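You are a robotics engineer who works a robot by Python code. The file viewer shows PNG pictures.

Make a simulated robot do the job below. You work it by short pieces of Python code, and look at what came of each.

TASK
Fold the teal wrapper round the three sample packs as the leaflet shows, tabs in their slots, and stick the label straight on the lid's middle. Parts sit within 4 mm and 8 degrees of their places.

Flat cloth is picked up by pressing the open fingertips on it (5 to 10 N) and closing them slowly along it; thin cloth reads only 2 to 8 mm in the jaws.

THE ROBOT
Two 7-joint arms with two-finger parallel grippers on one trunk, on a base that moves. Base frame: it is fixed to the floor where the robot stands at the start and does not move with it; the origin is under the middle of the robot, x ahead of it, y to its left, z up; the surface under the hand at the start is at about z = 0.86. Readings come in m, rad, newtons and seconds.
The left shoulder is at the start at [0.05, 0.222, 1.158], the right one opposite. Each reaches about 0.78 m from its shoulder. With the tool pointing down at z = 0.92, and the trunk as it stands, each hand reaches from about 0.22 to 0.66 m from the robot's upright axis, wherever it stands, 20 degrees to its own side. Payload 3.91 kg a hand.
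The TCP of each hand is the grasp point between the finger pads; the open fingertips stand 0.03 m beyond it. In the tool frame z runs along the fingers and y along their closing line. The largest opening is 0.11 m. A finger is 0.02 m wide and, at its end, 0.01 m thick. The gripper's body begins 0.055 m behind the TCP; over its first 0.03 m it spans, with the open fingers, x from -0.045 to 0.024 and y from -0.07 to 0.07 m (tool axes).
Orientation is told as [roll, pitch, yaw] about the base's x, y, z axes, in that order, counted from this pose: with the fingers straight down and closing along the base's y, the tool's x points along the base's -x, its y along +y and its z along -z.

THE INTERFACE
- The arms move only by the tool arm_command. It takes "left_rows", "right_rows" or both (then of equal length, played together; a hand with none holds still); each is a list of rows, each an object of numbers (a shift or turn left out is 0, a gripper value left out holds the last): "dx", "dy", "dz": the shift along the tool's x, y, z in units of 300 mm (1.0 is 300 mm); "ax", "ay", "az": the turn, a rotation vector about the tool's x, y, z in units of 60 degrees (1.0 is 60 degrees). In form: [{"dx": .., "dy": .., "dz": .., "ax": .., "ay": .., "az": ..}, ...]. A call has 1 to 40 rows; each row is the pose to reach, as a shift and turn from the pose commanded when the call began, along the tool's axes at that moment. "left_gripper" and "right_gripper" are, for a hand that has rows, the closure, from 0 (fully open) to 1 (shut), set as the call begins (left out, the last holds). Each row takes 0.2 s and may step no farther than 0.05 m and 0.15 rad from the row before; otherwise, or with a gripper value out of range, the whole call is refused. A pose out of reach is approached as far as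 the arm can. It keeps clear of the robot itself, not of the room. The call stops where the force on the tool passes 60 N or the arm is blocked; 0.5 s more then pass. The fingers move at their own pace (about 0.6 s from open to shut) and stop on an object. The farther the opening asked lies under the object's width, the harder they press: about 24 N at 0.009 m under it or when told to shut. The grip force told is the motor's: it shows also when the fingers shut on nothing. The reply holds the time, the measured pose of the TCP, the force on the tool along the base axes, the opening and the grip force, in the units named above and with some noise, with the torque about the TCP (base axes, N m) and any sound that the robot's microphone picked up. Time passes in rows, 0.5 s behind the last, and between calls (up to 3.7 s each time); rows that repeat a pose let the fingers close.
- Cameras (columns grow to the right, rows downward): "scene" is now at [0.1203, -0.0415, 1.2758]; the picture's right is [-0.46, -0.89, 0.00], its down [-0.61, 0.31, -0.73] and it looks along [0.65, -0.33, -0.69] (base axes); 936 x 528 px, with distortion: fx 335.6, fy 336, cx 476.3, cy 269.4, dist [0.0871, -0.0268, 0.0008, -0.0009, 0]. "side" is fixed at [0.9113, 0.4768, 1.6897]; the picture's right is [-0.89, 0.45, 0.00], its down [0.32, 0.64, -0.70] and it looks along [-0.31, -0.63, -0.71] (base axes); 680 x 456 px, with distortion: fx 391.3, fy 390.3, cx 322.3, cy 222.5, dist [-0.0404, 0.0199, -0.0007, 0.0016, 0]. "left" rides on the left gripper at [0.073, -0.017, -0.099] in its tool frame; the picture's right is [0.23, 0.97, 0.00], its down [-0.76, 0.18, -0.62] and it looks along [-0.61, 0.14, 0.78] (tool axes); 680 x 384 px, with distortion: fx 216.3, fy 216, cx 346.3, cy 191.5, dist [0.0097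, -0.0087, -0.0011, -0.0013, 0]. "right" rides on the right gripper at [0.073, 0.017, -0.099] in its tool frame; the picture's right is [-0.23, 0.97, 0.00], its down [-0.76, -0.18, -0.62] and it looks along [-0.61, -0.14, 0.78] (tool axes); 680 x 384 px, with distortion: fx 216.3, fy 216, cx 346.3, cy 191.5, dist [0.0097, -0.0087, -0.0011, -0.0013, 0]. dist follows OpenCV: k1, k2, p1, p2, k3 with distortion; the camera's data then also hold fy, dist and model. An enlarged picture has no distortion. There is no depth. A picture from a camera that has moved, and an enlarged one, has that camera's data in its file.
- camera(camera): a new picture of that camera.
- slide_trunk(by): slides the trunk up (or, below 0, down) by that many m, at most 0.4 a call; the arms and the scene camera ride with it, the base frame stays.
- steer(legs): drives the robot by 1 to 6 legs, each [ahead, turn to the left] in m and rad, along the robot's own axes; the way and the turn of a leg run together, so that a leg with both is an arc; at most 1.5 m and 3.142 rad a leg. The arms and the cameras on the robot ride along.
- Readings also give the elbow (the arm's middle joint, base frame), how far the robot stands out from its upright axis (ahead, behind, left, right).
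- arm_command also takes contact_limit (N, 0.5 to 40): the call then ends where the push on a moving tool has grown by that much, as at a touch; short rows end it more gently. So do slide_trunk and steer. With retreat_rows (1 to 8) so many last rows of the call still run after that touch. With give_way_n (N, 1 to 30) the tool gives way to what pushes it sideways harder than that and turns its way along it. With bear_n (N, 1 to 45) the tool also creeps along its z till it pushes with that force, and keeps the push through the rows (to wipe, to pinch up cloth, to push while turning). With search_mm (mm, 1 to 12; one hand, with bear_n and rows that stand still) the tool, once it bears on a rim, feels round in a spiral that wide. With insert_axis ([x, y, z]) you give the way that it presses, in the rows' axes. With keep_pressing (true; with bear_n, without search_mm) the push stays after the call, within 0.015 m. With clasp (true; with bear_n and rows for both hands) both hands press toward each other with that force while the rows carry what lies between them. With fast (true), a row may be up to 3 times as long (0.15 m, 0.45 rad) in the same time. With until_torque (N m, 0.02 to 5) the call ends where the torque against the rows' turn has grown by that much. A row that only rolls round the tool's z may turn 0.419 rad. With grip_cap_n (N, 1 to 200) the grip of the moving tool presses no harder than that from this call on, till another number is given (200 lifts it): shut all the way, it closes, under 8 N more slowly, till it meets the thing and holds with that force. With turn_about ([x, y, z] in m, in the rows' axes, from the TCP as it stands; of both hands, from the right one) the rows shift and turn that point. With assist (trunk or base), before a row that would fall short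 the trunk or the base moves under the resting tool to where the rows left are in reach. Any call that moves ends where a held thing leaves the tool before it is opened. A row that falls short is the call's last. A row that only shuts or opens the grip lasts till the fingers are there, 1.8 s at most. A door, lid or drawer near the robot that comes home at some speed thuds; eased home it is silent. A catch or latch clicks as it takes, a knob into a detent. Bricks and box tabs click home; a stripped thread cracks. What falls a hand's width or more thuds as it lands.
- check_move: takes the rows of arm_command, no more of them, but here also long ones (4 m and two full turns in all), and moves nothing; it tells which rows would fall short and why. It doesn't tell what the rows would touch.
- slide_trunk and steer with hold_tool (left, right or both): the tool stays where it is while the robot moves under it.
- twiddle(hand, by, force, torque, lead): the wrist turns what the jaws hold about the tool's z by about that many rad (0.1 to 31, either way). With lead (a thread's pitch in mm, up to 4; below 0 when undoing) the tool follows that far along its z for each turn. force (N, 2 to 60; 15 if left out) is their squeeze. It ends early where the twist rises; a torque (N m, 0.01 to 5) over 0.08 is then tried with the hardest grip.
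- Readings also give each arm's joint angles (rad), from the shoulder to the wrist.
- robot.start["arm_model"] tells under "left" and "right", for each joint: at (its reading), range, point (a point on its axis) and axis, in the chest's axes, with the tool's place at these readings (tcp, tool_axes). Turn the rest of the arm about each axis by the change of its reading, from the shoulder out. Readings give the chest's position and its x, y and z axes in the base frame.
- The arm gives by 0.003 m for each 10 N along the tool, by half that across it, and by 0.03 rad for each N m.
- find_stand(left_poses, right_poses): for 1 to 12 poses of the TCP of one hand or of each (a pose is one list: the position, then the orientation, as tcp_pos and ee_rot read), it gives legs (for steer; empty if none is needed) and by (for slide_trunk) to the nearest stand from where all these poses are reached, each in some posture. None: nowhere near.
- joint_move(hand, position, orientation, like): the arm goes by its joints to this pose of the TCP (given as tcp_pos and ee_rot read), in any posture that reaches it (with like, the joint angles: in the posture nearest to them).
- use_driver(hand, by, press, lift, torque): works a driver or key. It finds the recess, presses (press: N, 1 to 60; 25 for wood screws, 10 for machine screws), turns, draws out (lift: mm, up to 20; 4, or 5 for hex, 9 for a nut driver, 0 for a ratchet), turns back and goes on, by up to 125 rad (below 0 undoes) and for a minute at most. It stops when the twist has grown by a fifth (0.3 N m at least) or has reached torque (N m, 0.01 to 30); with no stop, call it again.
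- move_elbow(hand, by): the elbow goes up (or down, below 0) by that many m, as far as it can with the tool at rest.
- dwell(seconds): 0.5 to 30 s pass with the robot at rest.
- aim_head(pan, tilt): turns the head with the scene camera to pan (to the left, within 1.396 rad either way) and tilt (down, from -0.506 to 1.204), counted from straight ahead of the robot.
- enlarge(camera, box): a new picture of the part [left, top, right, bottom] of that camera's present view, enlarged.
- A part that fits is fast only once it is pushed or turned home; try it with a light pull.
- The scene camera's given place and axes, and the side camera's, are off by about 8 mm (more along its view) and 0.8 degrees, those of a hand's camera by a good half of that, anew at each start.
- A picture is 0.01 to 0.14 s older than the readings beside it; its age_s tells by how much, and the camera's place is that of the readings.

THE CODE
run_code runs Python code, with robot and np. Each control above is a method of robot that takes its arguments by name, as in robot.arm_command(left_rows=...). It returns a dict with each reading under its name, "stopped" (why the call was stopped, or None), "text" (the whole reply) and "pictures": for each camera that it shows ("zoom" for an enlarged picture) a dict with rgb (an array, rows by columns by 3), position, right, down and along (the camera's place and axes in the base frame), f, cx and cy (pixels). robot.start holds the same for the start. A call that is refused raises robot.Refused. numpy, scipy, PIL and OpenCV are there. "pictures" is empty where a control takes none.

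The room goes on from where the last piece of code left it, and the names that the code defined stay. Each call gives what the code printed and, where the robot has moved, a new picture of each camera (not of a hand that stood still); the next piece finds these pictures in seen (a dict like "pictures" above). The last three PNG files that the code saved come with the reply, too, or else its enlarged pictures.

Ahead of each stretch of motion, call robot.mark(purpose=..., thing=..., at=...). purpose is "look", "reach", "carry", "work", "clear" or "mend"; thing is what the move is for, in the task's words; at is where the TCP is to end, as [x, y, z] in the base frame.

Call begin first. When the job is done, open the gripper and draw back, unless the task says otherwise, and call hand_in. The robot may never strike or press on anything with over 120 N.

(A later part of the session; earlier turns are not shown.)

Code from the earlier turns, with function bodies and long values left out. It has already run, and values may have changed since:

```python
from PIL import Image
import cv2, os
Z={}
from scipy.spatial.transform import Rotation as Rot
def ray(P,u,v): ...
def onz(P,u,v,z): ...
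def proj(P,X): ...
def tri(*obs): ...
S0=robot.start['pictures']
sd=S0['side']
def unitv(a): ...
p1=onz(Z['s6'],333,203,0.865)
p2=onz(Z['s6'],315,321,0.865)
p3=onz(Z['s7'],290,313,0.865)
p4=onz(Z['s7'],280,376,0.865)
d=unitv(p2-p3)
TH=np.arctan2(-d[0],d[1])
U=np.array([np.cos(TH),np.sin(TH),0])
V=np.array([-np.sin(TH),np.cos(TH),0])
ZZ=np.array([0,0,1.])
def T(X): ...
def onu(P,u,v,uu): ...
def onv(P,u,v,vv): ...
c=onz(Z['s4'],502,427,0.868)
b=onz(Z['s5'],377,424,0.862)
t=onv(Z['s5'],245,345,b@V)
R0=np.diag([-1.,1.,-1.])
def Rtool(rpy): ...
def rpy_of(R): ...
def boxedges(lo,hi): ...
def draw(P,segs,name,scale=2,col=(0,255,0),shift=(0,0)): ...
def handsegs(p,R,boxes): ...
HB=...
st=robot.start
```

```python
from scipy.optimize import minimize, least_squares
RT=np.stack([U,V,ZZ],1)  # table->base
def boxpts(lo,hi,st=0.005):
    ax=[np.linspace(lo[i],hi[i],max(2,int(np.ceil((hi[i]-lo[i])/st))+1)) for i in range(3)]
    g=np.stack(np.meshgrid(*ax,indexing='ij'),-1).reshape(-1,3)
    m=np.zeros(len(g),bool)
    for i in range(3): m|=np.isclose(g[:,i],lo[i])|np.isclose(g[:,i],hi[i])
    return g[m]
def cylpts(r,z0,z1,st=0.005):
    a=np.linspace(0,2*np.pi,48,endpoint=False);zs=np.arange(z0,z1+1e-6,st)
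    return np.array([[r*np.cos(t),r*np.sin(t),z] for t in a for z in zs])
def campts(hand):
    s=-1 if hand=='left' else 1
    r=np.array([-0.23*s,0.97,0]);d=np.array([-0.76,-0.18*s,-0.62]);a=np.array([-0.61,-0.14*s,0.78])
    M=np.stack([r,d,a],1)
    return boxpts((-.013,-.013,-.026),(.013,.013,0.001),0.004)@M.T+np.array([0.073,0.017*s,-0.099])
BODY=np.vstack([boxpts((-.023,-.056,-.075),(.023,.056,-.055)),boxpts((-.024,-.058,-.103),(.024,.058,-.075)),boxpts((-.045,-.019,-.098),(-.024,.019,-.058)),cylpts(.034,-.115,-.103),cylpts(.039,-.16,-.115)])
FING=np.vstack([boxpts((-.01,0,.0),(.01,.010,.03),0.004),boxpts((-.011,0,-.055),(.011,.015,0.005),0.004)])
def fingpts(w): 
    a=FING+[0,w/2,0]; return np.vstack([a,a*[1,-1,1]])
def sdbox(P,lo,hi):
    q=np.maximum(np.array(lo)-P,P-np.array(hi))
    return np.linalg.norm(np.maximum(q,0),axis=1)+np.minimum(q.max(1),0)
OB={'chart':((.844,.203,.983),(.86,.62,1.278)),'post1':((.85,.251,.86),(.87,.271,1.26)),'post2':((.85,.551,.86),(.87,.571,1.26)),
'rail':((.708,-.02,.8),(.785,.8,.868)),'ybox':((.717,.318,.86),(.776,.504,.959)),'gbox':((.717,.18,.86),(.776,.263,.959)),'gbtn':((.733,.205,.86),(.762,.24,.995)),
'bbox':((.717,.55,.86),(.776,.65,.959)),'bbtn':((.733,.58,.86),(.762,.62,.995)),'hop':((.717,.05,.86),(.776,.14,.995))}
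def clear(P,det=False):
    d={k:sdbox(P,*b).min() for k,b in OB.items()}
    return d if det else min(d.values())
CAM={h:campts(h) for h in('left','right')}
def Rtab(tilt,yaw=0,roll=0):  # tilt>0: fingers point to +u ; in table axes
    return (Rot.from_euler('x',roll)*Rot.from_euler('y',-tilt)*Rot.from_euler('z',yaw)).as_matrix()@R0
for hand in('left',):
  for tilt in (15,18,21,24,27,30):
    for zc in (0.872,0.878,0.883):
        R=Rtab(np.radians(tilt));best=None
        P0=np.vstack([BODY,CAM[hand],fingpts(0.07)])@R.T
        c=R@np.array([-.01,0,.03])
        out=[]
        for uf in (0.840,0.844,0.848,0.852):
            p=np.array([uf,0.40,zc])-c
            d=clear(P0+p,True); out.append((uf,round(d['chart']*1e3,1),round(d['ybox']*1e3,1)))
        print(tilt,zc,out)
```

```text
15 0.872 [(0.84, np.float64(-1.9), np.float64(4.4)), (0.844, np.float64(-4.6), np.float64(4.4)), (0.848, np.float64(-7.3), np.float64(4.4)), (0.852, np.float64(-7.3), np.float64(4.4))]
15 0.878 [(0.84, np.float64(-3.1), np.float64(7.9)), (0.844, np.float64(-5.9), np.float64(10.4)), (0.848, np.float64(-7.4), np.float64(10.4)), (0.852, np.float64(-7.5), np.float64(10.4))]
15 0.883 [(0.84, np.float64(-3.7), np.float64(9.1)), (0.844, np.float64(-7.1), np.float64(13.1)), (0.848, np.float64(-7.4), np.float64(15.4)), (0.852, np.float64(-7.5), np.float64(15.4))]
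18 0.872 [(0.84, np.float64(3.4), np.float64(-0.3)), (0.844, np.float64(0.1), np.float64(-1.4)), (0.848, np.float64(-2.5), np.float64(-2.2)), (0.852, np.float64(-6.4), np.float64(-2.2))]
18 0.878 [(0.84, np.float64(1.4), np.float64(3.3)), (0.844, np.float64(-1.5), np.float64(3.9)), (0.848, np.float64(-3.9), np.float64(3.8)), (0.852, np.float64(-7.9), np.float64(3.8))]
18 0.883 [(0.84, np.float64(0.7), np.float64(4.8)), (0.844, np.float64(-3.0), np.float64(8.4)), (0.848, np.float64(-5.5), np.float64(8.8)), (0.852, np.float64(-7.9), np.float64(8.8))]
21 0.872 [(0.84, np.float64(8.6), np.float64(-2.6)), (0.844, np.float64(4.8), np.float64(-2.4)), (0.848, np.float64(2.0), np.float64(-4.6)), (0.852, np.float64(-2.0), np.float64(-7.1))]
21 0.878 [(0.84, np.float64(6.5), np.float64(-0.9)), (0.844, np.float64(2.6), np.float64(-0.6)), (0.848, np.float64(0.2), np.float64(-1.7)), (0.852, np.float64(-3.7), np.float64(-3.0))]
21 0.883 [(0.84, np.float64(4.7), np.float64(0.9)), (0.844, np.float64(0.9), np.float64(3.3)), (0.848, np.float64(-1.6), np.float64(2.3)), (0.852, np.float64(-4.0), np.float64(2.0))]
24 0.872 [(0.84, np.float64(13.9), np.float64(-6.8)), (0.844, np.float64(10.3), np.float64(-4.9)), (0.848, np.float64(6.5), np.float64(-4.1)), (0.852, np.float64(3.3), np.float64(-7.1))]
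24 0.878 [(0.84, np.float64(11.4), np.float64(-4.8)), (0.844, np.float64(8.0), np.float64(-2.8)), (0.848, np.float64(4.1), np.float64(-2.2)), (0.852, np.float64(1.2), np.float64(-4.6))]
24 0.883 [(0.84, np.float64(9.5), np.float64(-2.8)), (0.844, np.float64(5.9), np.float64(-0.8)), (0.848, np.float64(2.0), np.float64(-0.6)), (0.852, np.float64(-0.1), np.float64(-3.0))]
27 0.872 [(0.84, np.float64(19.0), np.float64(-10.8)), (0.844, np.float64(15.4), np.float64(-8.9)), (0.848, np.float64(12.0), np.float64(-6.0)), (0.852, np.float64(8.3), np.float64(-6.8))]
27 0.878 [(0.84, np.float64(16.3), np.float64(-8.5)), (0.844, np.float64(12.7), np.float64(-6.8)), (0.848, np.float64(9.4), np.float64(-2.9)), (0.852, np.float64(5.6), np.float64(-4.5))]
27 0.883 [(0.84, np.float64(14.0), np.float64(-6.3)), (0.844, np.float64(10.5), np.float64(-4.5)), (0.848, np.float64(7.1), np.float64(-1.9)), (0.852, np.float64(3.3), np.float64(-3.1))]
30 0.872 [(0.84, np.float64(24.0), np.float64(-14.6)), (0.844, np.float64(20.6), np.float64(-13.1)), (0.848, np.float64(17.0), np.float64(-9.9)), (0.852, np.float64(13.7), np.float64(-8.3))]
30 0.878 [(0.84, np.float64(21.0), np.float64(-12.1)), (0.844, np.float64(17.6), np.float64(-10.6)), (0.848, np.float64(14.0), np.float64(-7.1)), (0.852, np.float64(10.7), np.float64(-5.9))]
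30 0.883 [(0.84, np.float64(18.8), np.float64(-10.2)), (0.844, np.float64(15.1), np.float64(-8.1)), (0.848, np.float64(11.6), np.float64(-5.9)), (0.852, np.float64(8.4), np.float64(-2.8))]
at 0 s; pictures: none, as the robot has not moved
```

```python
from scipy.optimize import differential_evolution
WR=np.array([[0.045*np.cos(a)*np.cos(b),0.045*np.sin(a)*np.cos(b),-0.19+0.045*np.sin(b)] for a in np.linspace(0,6.28,16) for b in np.linspace(-1.5,1.5,9)])
def thin(P,st):
    _,i=np.unique(np.round(P/st).astype(int),axis=0,return_index=True); return P[i]
from scipy.spatial import ConvexHull
BODYs=thin(BODY,0.007)
def leafd(P):
    a=np.array([0.483,0.862]);b=np.array([0.635,1.111]);q=P[:,[0,2]]-a;t=np.clip(q@(b-a)/((b-a)@(b-a)),0,1)
    d=np.linalg.norm(q-t[:,None]*(b-a),axis=1);dv=np.maximum(0,np.maximum(0.167-P[:,1],P[:,1]-0.594))
    return np.hypot(d,dv)-0.005
TIP=np.array([[sx*.01,y,.03] for sx in(-1,1) for y in(0,.01)])
def evalpose(x,hand,ucon,det=False):
    tilt,yaw,roll,w,vc=x
    R=Rtab(tilt,yaw,roll)
    tips=np.vstack([TIP+[0,w/2,0],(TIP+[0,w/2,0])*[1,-1,1]])@R.T
    best=None
    for f in (0,1):
        t=tips[4*f:4*f+4]; i=np.argmin(t[:,2]-0.0*t[:,0])
        p=np.array([ucon,vc,0.888])-t[i]
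        P=np.vstack([BODYs,CAM[hand],fingpts(w),WR])@R.T+p
        d=clear(P,True); d['table']=P[:,2].min()-0.86; d['leaf']=leafd(P).min()
        Pb=np.vstack([BODYs,CAM[hand]])@R.T+p
        d['pack']=sdbox(Pb,(.836,.373,.86),(.916,.428,.888)).min()
        m=min(d.values())
        if best is None or m>best[0]: best=(m,d,p,f)
    return best if det else -best[0]
import time
t0=time.time()
for seed in range(3):
    res=differential_evolution(evalpose,[(-1.2,1.4),(-np.pi,np.pi),(-1.5,1.5),(0,0.11),(0.38,0.42)],args=('left',0.843),seed=seed,maxiter=25,popsize=10,polish=False,tol=1e-4)
    b=evalpose(res.x,'left',0.843,True)
    print(np.degrees(res.x[:3]),res.x[3:],round(b[0],4),b[2],b[3],{k:round(float(v),3) for k,v in b[1].items() if v<0.03},time.time()-t0)
```

```text
[-56.2126  18.7449 -19.6021] [0.0826 0.4114] 0.028 [0.8718 0.3663 0.9156] 0 {'table': 0.028} 12.88932752609253
[-57.3476   1.8288   9.6592] [0.0482 0.3894] 0.028 [0.8623 0.4183 0.9188] 1 {'table': 0.028, 'pack': 0.029} 26.782503128051758
[-46.6289  43.203  -42.2939] [0.0726 0.3997] 0.028 [0.8816 0.3716 0.9174] 0 {'table': 0.028, 'pack': 0.028} 39.07262134552002
at 0 s; pictures: none, as the robot has not moved
```

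```python
OB['chart']=((.844,.203,.983),(1.2,.62,1.5)); OB['wall']=((.96,-2,.5),(2,2,2))
for ucon in (0.842,0.848):
  for seed in range(3):
    res=differential_evolution(evalpose,[(-0.1,1.2),(-np.pi,np.pi),(-1.1,1.1),(0,0.11),(0.38,0.42)],args=('left',ucon),seed=seed,maxiter=30,popsize=10,polish=False,tol=1e-4)
    b=evalpose(res.x,'left',ucon,True)
    print(ucon,np.degrees(res.x[:3]),res.x[3:],round(b[0],4),b[2],b[3],{k:round(float(v),3) for k,v in b[1].items() if v<0.03})
```

```text
0.842 [ 25.2914 -22.2425 -25.9444] [0.1088 0.3895] 0.0086 [0.8155 0.3416 0.9343] 0 {'chart': 0.009, 'ybox': 0.009, 'gbox': 0.018, 'table': 0.028}
0.842 [ 21.1995 -28.713  -30.3166] [0.1099 0.3832] 0.0094 [0.8102 0.3399 0.9363] 0 {'chart': 0.009, 'ybox': 0.01, 'gbox': 0.013, 'table': 0.028}
0.842 [ 24.2377 -23.7635 -28.118 ] [0.1086 0.3822] 0.0089 [0.8144 0.3364 0.9357] 0 {'chart': 0.009, 'ybox': 0.009, 'gbox': 0.013, 'table': 0.028}
0.848 [ 24.4582 -28.7061 -31.642 ] [0.1088 0.3833] 0.0084 [0.8154 0.3407 0.9356] 0 {'chart': 0.008, 'ybox': 0.008, 'gbox': 0.019, 'table': 0.028}
0.848 [ 24.8583 -28.3006 -31.1166] [0.1095 0.3855] 0.0082 [0.8155 0.342  0.9353] 0 {'chart': 0.009, 'ybox': 0.008, 'gbox': 0.019, 'table': 0.028}
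0.848 [ 21.5846 -33.6064 -31.1203] [0.1096 0.3801] 0.0082 [0.8113 0.3384 0.934 ] 0 {'chart': 0.009, 'ybox': 0.008, 'gbox': 0.012, 'table': 0.028}
at 0 s; pictures: none, as the robot has not moved
```

```python
Z['b1']=robot.enlarge(camera='side', box=[380,130,680,410])['pictures']['zoom']
Z['b2']=robot.enlarge(camera='scene', box=[0,340,936,528])['pictures']['zoom']
segs=[]
for x in (0,0.1,0.2):
    for y in (-0.2,0,0.2):
        segs.append((np.array([x,y,0.0]),np.array([x,y,1.2])))
for z in (0.0,0.4,0.6,0.8,0.9,1.0):
    segs+= [(np.array([0,y,z]),np.array([0.2,y,z])) for y in(-.2,0,.2)]
    segs+= [(np.array([x,-.2,z]),np.array([x,.2,z])) for x in(0,0.1,0.2)]
draw(Z['b1'],segs,'b1.png')
Image.fromarray(Z['b2']['rgb']).save('b2.png')
Image.fromarray(Z['b1']['rgb']).resize((Z['b1']['rgb'].shape[1]*2,Z['b1']['rgb'].shape[0]*2),Image.BICUBIC).save('b3.png')
```

```text
at 0 s; pictures: b1.png, b2.png, b3.png
```

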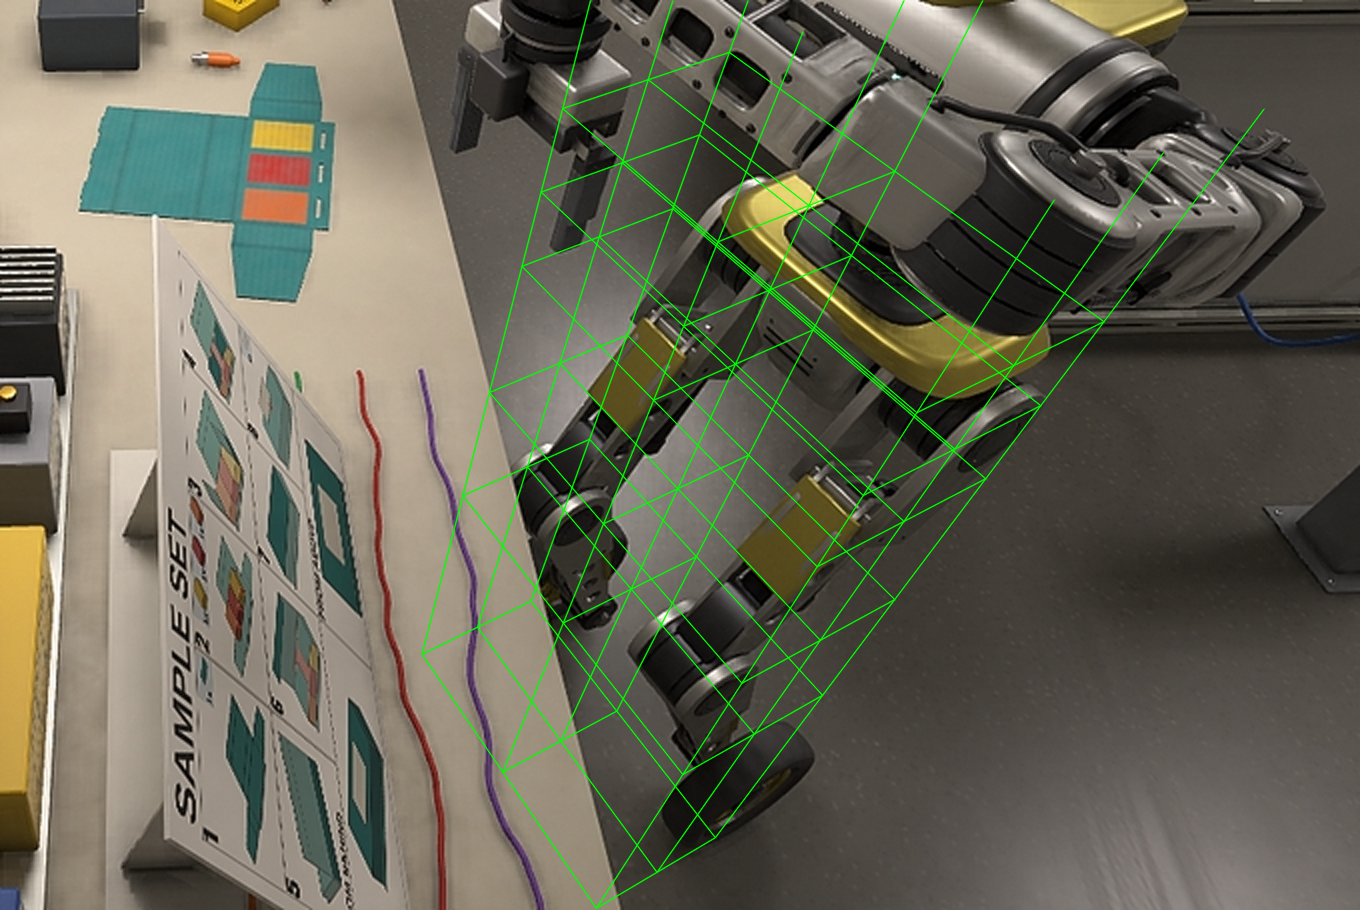

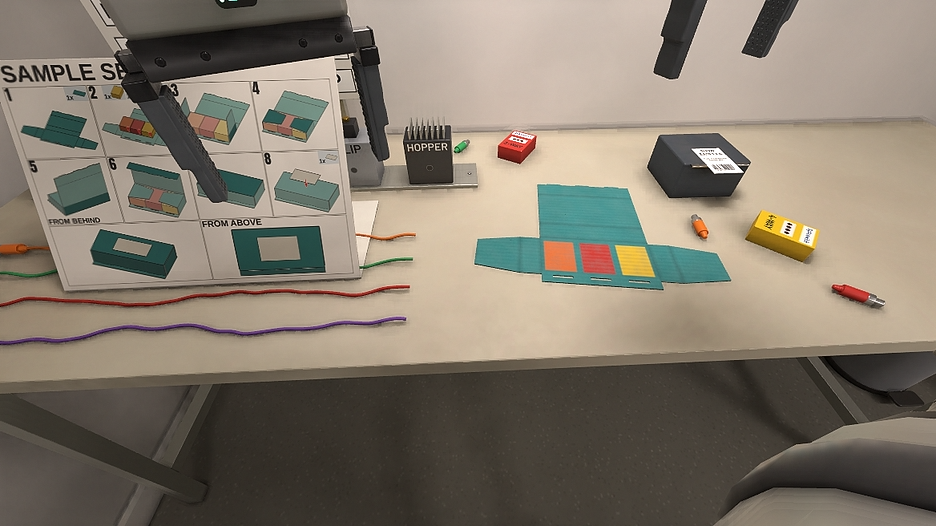

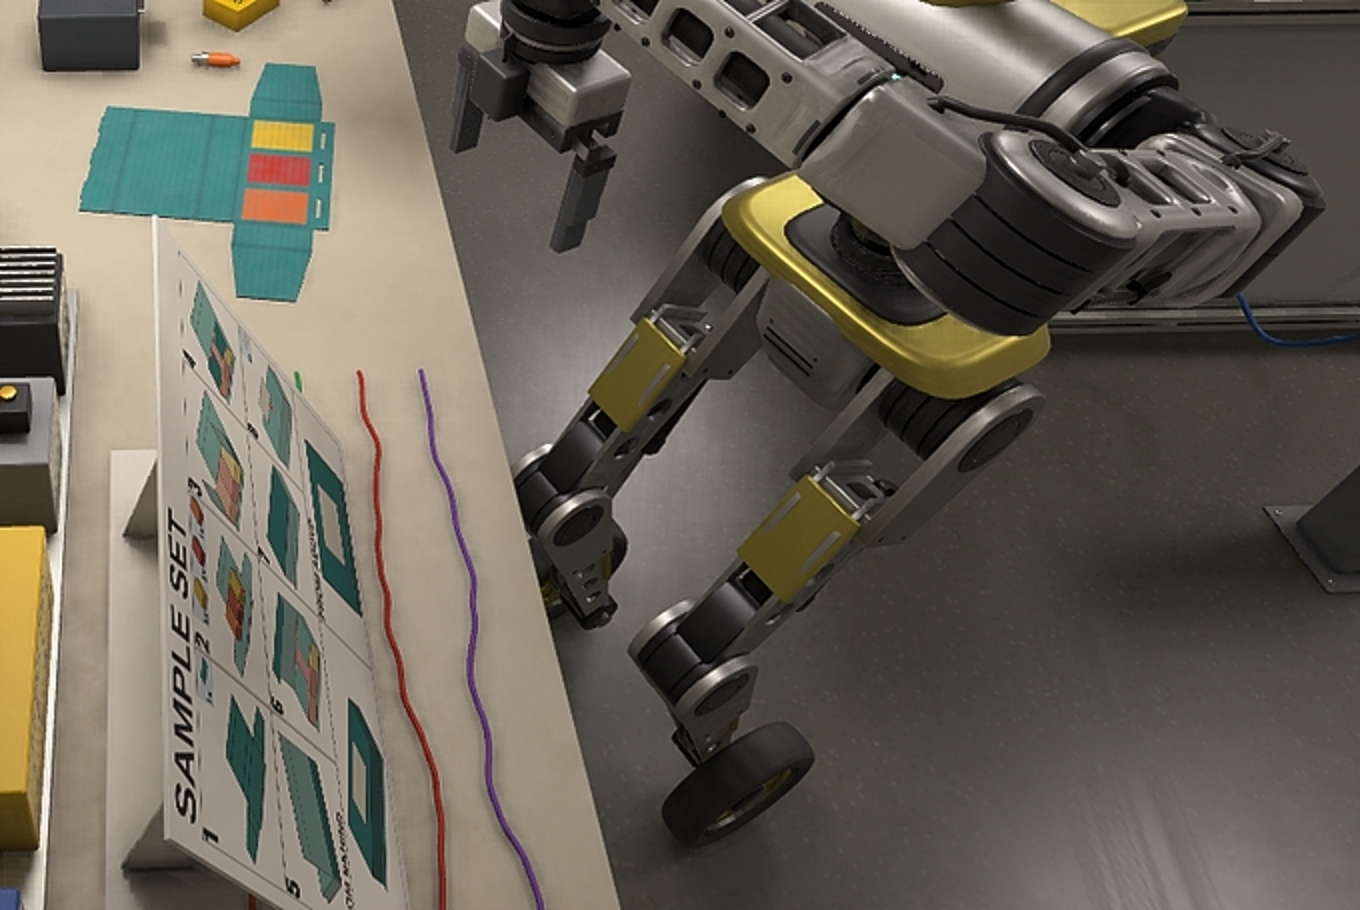

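```python
sc=S0['scene']
print('legL foot',T(onz(sc,200,512,0)),'legR',T(onz(sc,868,445,0)),T(onz(sc,797,380,0)))
print('edge scene',[T(onz(sc,*p,0.86)) for p in[(0,405),(468,381),(930,359)]])
print('edge side',[T(onz(Z['b1'],*p,0.86)) for p in[(196,0),(250,215),(310,454)]])
print('edge left cam',[T(onz(S0['left'],*p,0.86)) for p in[(297,0),(450,140),(555,248)]])
print('edge right cam',[T(onz(S0['right'],*p,0.86)) for p in[(455,0),(588,45),(679,79)]])
print('pelvis',[onz(Z['b1'],*p,0.85) for p in[(362,105),(463,192),(524,172)]])
print('knee',onz(Z['b1'],315,322,0.42),'wheel',onz(Z['b1'],378,396,0.1))
AM=robot.start['arm_model']
def fk(hand,q,full=False):
    m=AM[hand];R=np.eye(3);t=np.zeros(3);pts=[];axs=[];Rs=[]
    for i in range(7):
        p=np.array(m['point'][i]);a=np.array(m['axis'][i]);a=a/np.linalg.norm(a)
        pts.append(R@p+t);axs.append(R@a)
        Ri=Rot.from_rotvec(a*(q[i]-m['at'][i])).as_matrix()
        t=t+R@(p-Ri@p);R=R@Ri;Rs.append((R.copy(),t.copy()))
    tcp=R@np.array(m['tcp'])+t;Rt=R@np.array(m['tool_axes']).T
    return (tcp,Rt,np.array(pts),np.array(axs)) if full else (tcp,Rt)
for h in('left','right'):
    a=fk(h,st[h+'_joint angles'],True);print(a[0]+st['chest position'],a[2][3]+st['chest position'],np.linalg.norm(a[2][3]-a[2][1]),np.linalg.norm(a[2][5]-a[2][3]))
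    print(fk(h,np.zeros(7),True)[2:],fk(h,np.zeros(7)))
```

```text
legL foot [0.4467 0.8368 0.    ] legR [ 0.5535 -1.3461  0.    ] [ 0.7943 -1.2827  0.    ]
edge scene [array([0.3546, 0.5779, 0.86  ]), array([0.3529, 0.0147, 0.86  ]), array([ 0.3691, -0.6053,  0.86  ])]
edge side [array([ 0.3493, -0.5037,  0.86  ]), array([0.3499, 0.1638, 0.86  ]), array([0.3504, 0.5471, 0.86  ])]
edge left cam [array([0.345 , 0.0293, 0.86  ]), array([0.3393, 0.3529, 0.86  ]), array([0.3521, 0.8651, 0.86  ])]
edge right cam [array([ 0.3458, -0.0804,  0.86  ]), array([0.3481, 0.1612, 0.86  ]), array([0.346 , 0.3803, 0.86  ])]
pelvis [array([ 0.0063, -0.1355,  0.85  ]), array([0.0118, 0.1214, 0.85  ]), array([-0.1268,  0.137 ,  0.85  ])]
knee [0.1606 0.0637 0.42  ] wheel [-0.0339  0.1972  0.1   ]
[ 0.4022 -0.0337  1.1377] [0.3282 0.2381 1.2642] 0.2982556791734414 0.2886852614928441
(array([[ 0.05  ,  0.1578,  0.    ],
       [ 0.05  ,  0.2222,  0.    ],
       [ 0.05  ,  0.2223, -0.0893],
       [ 0.0699,  0.2223, -0.2976],
       [ 0.0499,  0.2223, -0.3898],
       [ 0.0498,  0.2223, -0.5856],
       [ 0.0498,  0.2223, -0.6406]]), array([[ 0.    , -1.    ,  0.    ],
       [ 1.    ,  0.    , -0.    ],
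       [ 0.0001, -0.    ,  1.    ],
       [ 0.    , -1.    , -0.0001],
       [ 0.0002, -0.0001,  1.    ],
       [ 0.    , -1.    , -0.0002],
       [ 0.0002, -0.0002,  1.    ]])) (array([ 0.0498,  0.2223, -0.7756]), array([[-1.    , -0.0001, -0.0002],
       [-0.0001,  1.    ,  0.0002],
       [ 0.0002,  0.0002, -1.    ]]))
[ 0.3372 -0.3958  1.182 ] [ 0.0839 -0.4943  1.2745] 0.2982668084814978 0.2887038287666012
(array([[ 0.05  , -0.1578,  0.    ],
       [ 0.05  , -0.2222,  0.    ],
       [ 0.05  , -0.2221, -0.0893],
       [ 0.07  , -0.2222, -0.2976],
       [ 0.05  , -0.2222, -0.3898],
       [ 0.05  , -0.2223, -0.5856],
       [ 0.05  , -0.2222, -0.6406]]), array([[ 0.    , -1.    ,  0.    ],
       [-1.    ,  0.    , -0.    ],
       [ 0.    , -0.    , -1.    ],
       [ 0.0001, -1.    ,  0.    ],
       [ 0.    , -0.0001, -1.    ],
       [ 0.0001, -1.    ,  0.0001],
       [ 0.    , -0.    , -1.    ]])) (array([ 0.05  , -0.2221, -0.7756]), array([[-1.    , -0.0001,  0.    ],
       [-0.0001,  1.    , -0.    ],
       [-0.    , -0.    , -1.    ]]))
at 0 s; pictures: none, as the robot has not moved
```

```python
for ucon in (0.856,0.864,0.872):
  for rr in ((-1.2,0),(0,1.2)):
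    res=differential_evolution(evalpose,[(0.1,1.2),(-1.5,1.5),rr,(0.05,0.11),(0.385,0.415)],args=('left',ucon),seed=1,maxiter=35,popsize=10,polish=False,tol=1e-4)
    b=evalpose(res.x,'left',ucon,True)
    print(ucon,np.degrees(res.x[:3]),res.x[3:],round(b[0],4),b[2],b[3],{k:round(float(v),3) for k,v in b[1].items() if v<0.03})
# pinch clearance against far-corner position
for uf in (0.81,0.82,0.83,0.84):
    best=[]
    for tilt in np.arange(0,24,1.):
      for zc in (0.872,0.876,0.88):
        R=Rtab(np.radians(tilt));P0=np.vstack([BODYs,CAM['left'],fingpts(0.07)])@R.T
        p=np.array([uf,0.40,zc])-R@np.array([-.01,0,.03]); best.append((round(clear(P0+p),4),tilt,zc))
    print(uf,[max(b for b in best if b[2]==z) for z in (0.872,0.876,0.88)])
```

```text
0.856 [ 31.6316 -24.6544 -29.7072] [0.11   0.4019] 0.004 [0.8249 0.3549 0.9333] 0 {'chart': 0.008, 'post1': 0.027, 'ybox': 0.004, 'table': 0.028}
0.856 [36.9486 11.3252 28.2366] [0.0655 0.3858] 0.0008 [0.8509 0.3432 0.9035] 0 {'chart': 0.001, 'post1': 0.005, 'ybox': 0.001, 'gbox': 0.005, 'gbtn': 0.009, 'table': 0.001}
0.864 [ 40.011  -22.7604 -34.1701] [0.1099 0.401 ] -0.0004 [0.8325 0.3553 0.9344] 0 {'chart': 0.011, 'post1': 0.017, 'ybox': -0.0, 'table': 0.028}
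0.864 [39.8193 10.4542 27.037 ] [0.0678 0.3861] 0.0003 [0.8571 0.3429 0.9033] 0 {'chart': 0.0, 'post1': 0.003, 'ybox': 0.0, 'gbox': 0.007, 'gbtn': 0.009, 'table': 0.001}
0.872 [ 43.4343 -27.3676 -36.8245] [0.1087 0.3948] -0.0034 [0.8363 0.3499 0.931 ] 0 {'chart': 0.012, 'post1': 0.011, 'ybox': -0.003, 'table': 0.028}
0.872 [22.7517 44.9413 57.6052] [0.1094 0.3869] -0.0005 [0.8248 0.4045 0.9395] 1 {'chart': -0.0, 'post1': 0.024, 'ybox': 0.0, 'gbox': 0.012, 'gbtn': -0.001, 'table': 0.028}
0.81 [(np.float64(0.0027), np.float64(2.0), 0.872), (np.float64(0.0028), np.float64(2.0), 0.876), (np.float64(0.0044), np.float64(3.0), 0.88)]
0.82 [(np.float64(0.0025), np.float64(8.0), 0.872), (np.float64(0.0037), np.float64(8.0), 0.876), (np.float64(0.0037), np.float64(8.0), 0.88)]
0.83 [(np.float64(0.002), np.float64(12.0), 0.872), (np.float64(0.0022), np.float64(13.0), 0.876), (np.float64(0.005), np.float64(14.0), 0.88)]
0.84 [(np.float64(0.0011), np.float64(17.0), 0.872), (np.float64(0.0025), np.float64(18.0), 0.876), (np.float64(0.0025), np.float64(18.0), 0.88)]
at 0 s; pictures: none, as the robot has not moved
```

```python
LOG=[]
def B(x): return RT@np.array(x,float)
class St: pass
ST=St(); ST.r=robot.start
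def upd(r):
    ST.r={**ST.r,**{k:v for k,v in r.items() if k!='pictures'}}; return r
def pose(h): return np.array(ST.r[h+'_tcp_pos']),Rtool(ST.r[h+'_ee_rot'])
def brief(r,hands=('left','right')):
    print('t',r.get('clock'),'stopped:',r.get('stopped'))
    for h in hands:
        if h+'_tcp_pos' in r:
            print(h,'T',T(np.array(r[h+'_tcp_pos'])),'rot',r[h+'_ee_rot'],'F',r[h+'_wrist_force'],'M',r[h+'_wrist_torque'],'w',r[h+'_gripper_width'],'gf',r[h+'_gripper_force'],'elb',T(np.array(r[h+'_elbow'])))
    for l in r['text'].split('\n'):
        if not l.startswith(('left_','right_','clock','trunk travel','robot x','stands out','chest','head pan')): print('  >',l)
robot.mark(purpose='reach',thing='orange sample pack',at=list(B([0.82,0.40,0.905])))
r=upd(robot.steer(legs=[[0.227,-0.868]])); brief(r); print(r['robot x, y, heading'],T(np.array(r['chest position'])))
r=upd(robot.slide_trunk(by=0.08)); print(r['text'])
```

```text
t 6.6 stopped: stopped in leg 1: the robot was blocked (the scanner: something stands in the base's way); the commanded pose is now the measured one
left T [ 0.5641 -0.1543  1.1377] rot [-0.003, -0.001, -0.77] F [0.0, 0.3, -0.2] M [0.0, 0.0, 0.02] w 0.11 gf 0.1 elb [0.5823 0.125  1.2644]
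right T [ 0.3821 -0.4747  1.1812] rot [0.001, 0.0, -0.77] F [0.0, -0.6, 0.0] M [0.0, 0.01, -0.02] w 0.1098 gf 0.0 elb [ 0.1128 -0.4842  1.2734]
  > stops so far: 1
  > stopped in leg 1: the robot was blocked (the scanner: something stands in the base's way); the commanded pose is now the measured one
[0.1822, -0.0708, -0.773] [0.1952 0.0099 1.1564]
clock: 8.1
left_tcp_pos: [0.4467, -0.377, 1.2182]
left_ee_rot: [0.001, -0.001, -0.767]
left_wrist_force: [-1.2, 0.3, -0.6]
left_wrist_torque: [0.02, 0.0, -0.01]
left_gripper_width: 0.11
left_gripper_force: 0.0
left_joint angles: [1.93, 0.117, -1.45, 1.433, -1.232, 1.772, -1.768]
left_elbow: [0.5794, -0.1313, 1.3436]
right_tcp_pos: [0.1463, -0.5933, 1.2631]
right_ee_rot: [0.001, 0.002, -0.77]
right_wrist_force: [-0.1, -0.4, 1.4]
right_wrist_torque: [0.01, -0.01, 0.01]
right_gripper_width: 0.1098
right_gripper_force: 0.0
right_joint angles: [-0.143, 1.953, 0.592, 1.785, -1.086, 1.885, -2.709]
right_elbow: [-0.0999, -0.4871, 1.3544]
trunk travel left (down, up): [-0.48, 0.002]
robot x, y, heading: [0.1822, -0.0708, -0.773]
stands out: [0.447, 0.293, 0.296, 0.563]
chest position: [0.182, -0.0725, 1.2358]
chest axes: [[0.7171, -0.6969, -0.0002], [0.6969, 0.7171, 0.0001], [0.0001, -0.0002, 1.0]]
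head pan, tilt: [-0.476, 0.756]
stops so far: 1
at 8 s; pictures: scene, right, left, side
```

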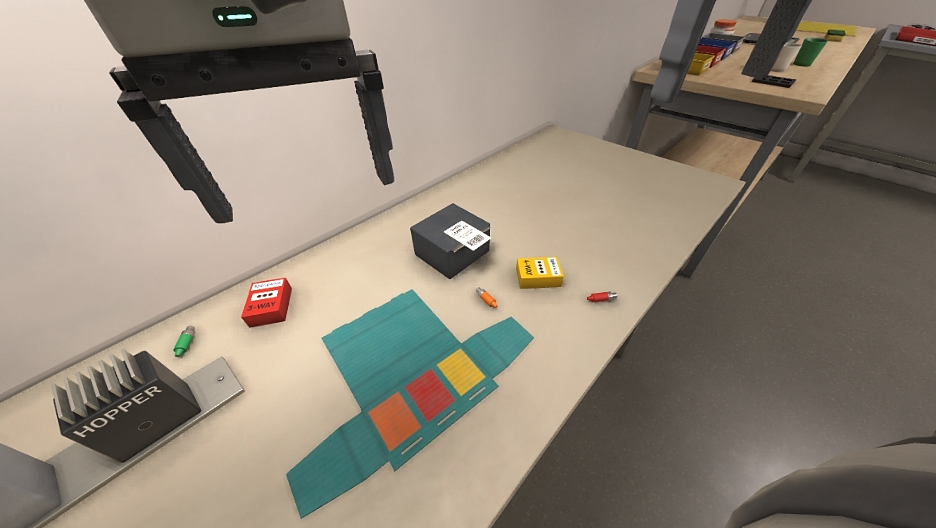

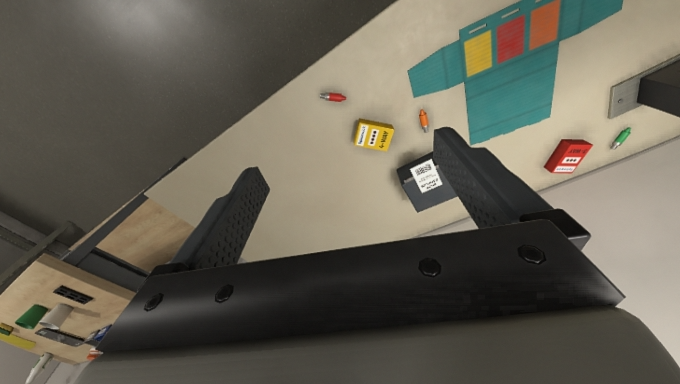

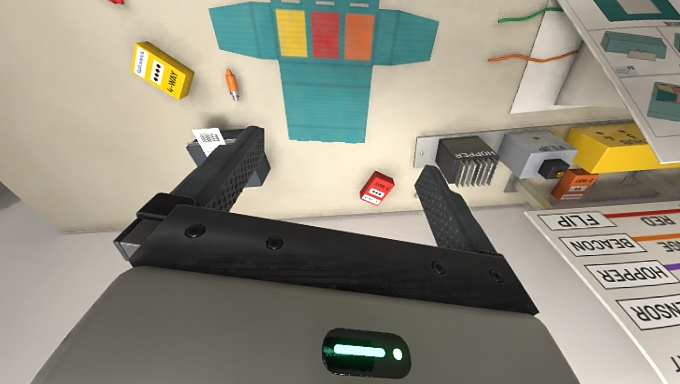

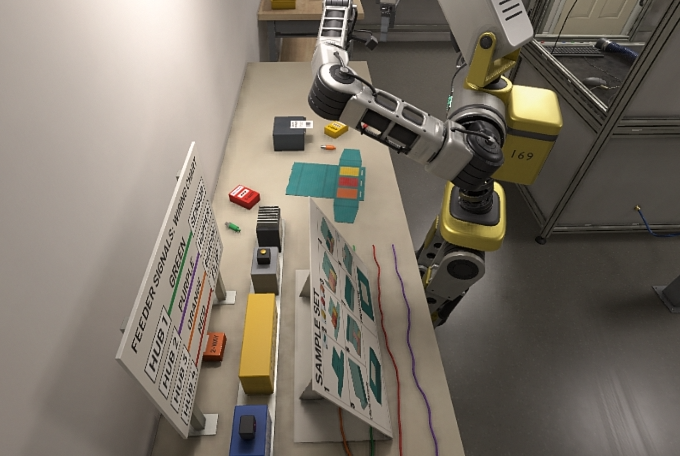

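```python
S1=dict(seen); R1=dict(ST.r)
def zoom(cam,box,key=None):
    P=robot.enlarge(camera=cam,box=[int(b) for b in box])['pictures']['zoom']; P['cam']=cam
    if cam in('left','right'): P['hand']=pose(cam)
    if key: Z[key]=P
    return P
zoom('left',[190,0,450,147],'L1a'); zoom('left',[440,100,680,260],'L1b'); zoom('scene',[270,275,560,525],'C1a')
print({k:v for k,v in Z['L1b'].items() if k!='rgb'}); print({k:v for k,v in S1['left'].items() if k!='rgb'})
```

```text
{'position': array([ 0.3801, -0.3404,  1.3157]), 'right': array([0.513 , 0.8584, 0.0004]), 'down': array([ 0.6711, -0.4014,  0.6233]), 'along': array([ 0.5352, -0.3195, -0.782 ]), 'f': 496.8, 'cx': -169.9, 'cy': 218.6, 'age_s': 0.041, 'cam': 'left', 'hand': (array([ 0.4467, -0.377 ,  1.2182]), array([[-0.72  ,  0.694 ,  0.0014],
       [ 0.694 ,  0.72  ,  0.    ],
       [-0.001 ,  0.001 , -1.    ]]))}
{'position': array([ 0.3801, -0.3404,  1.3157]), 'right': array([0.513 , 0.8584, 0.0004]), 'down': array([ 0.6711, -0.4014,  0.6233]), 'along': array([ 0.5352, -0.3195, -0.782 ]), 'f': 216.3, 'cx': 346.3, 'cy': 191.5, 'fy': 216.0, 'dist': array([ 0.0097, -0.0087, -0.0011, -0.0013,  0.    ]), 'model': 'radial', 'age_s': 0.041}
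at 8 s; pictures: 025_zoom.png, 026_zoom.png, 027_zoom.png
```

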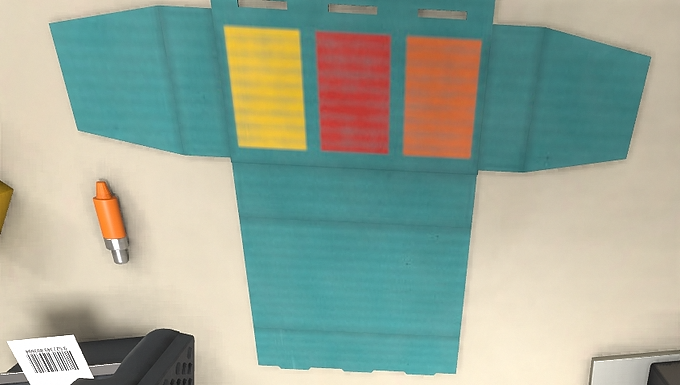

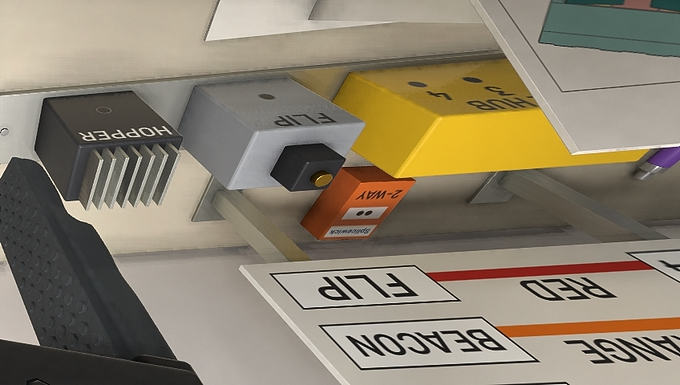

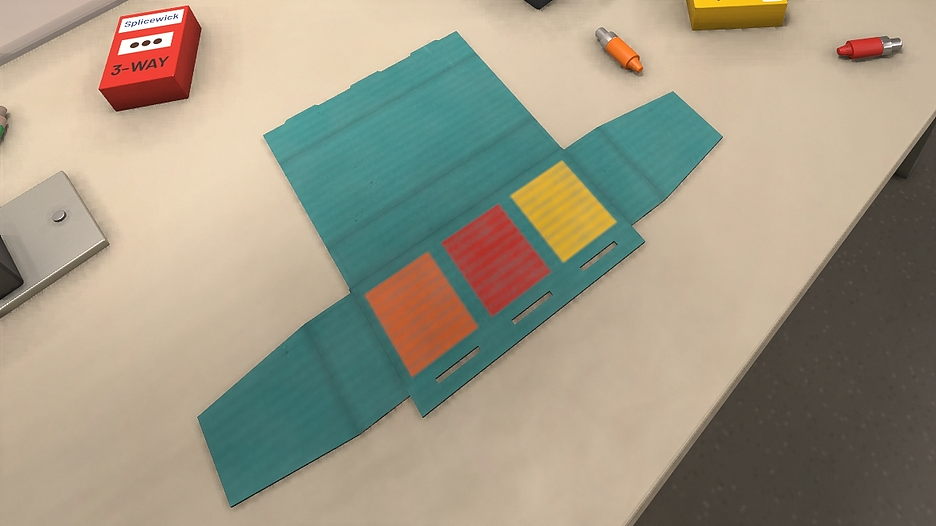

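```python
zoom('left',[510,150,625,225],'L1c'); zoom('left',[550,110,680,190],'L1d'); zoom('right',[395,0,635,150],'R1a')
```

```text
at 8 s; pictures: 028_zoom.png, 029_zoom.png, 030_zoom.png
```

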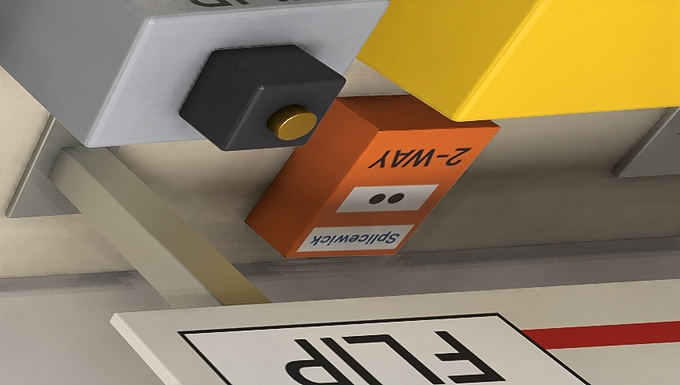

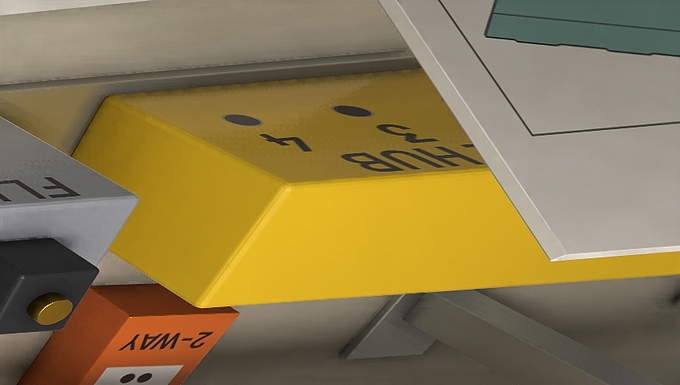

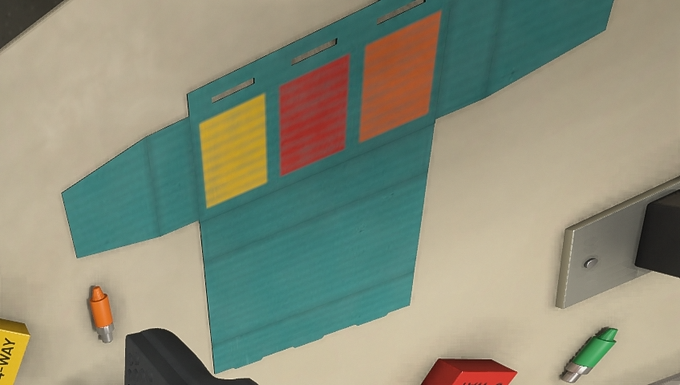

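```python
zoom('side',[262,143,382,225],'S1a'); zoom('scene',[400,190,630,320],'C1b'); zoom('scene',[40,265,320,470],'C1c')
```

```text
at 8 s; pictures: 031_zoom.png, 032_zoom.png, 033_zoom.png
```

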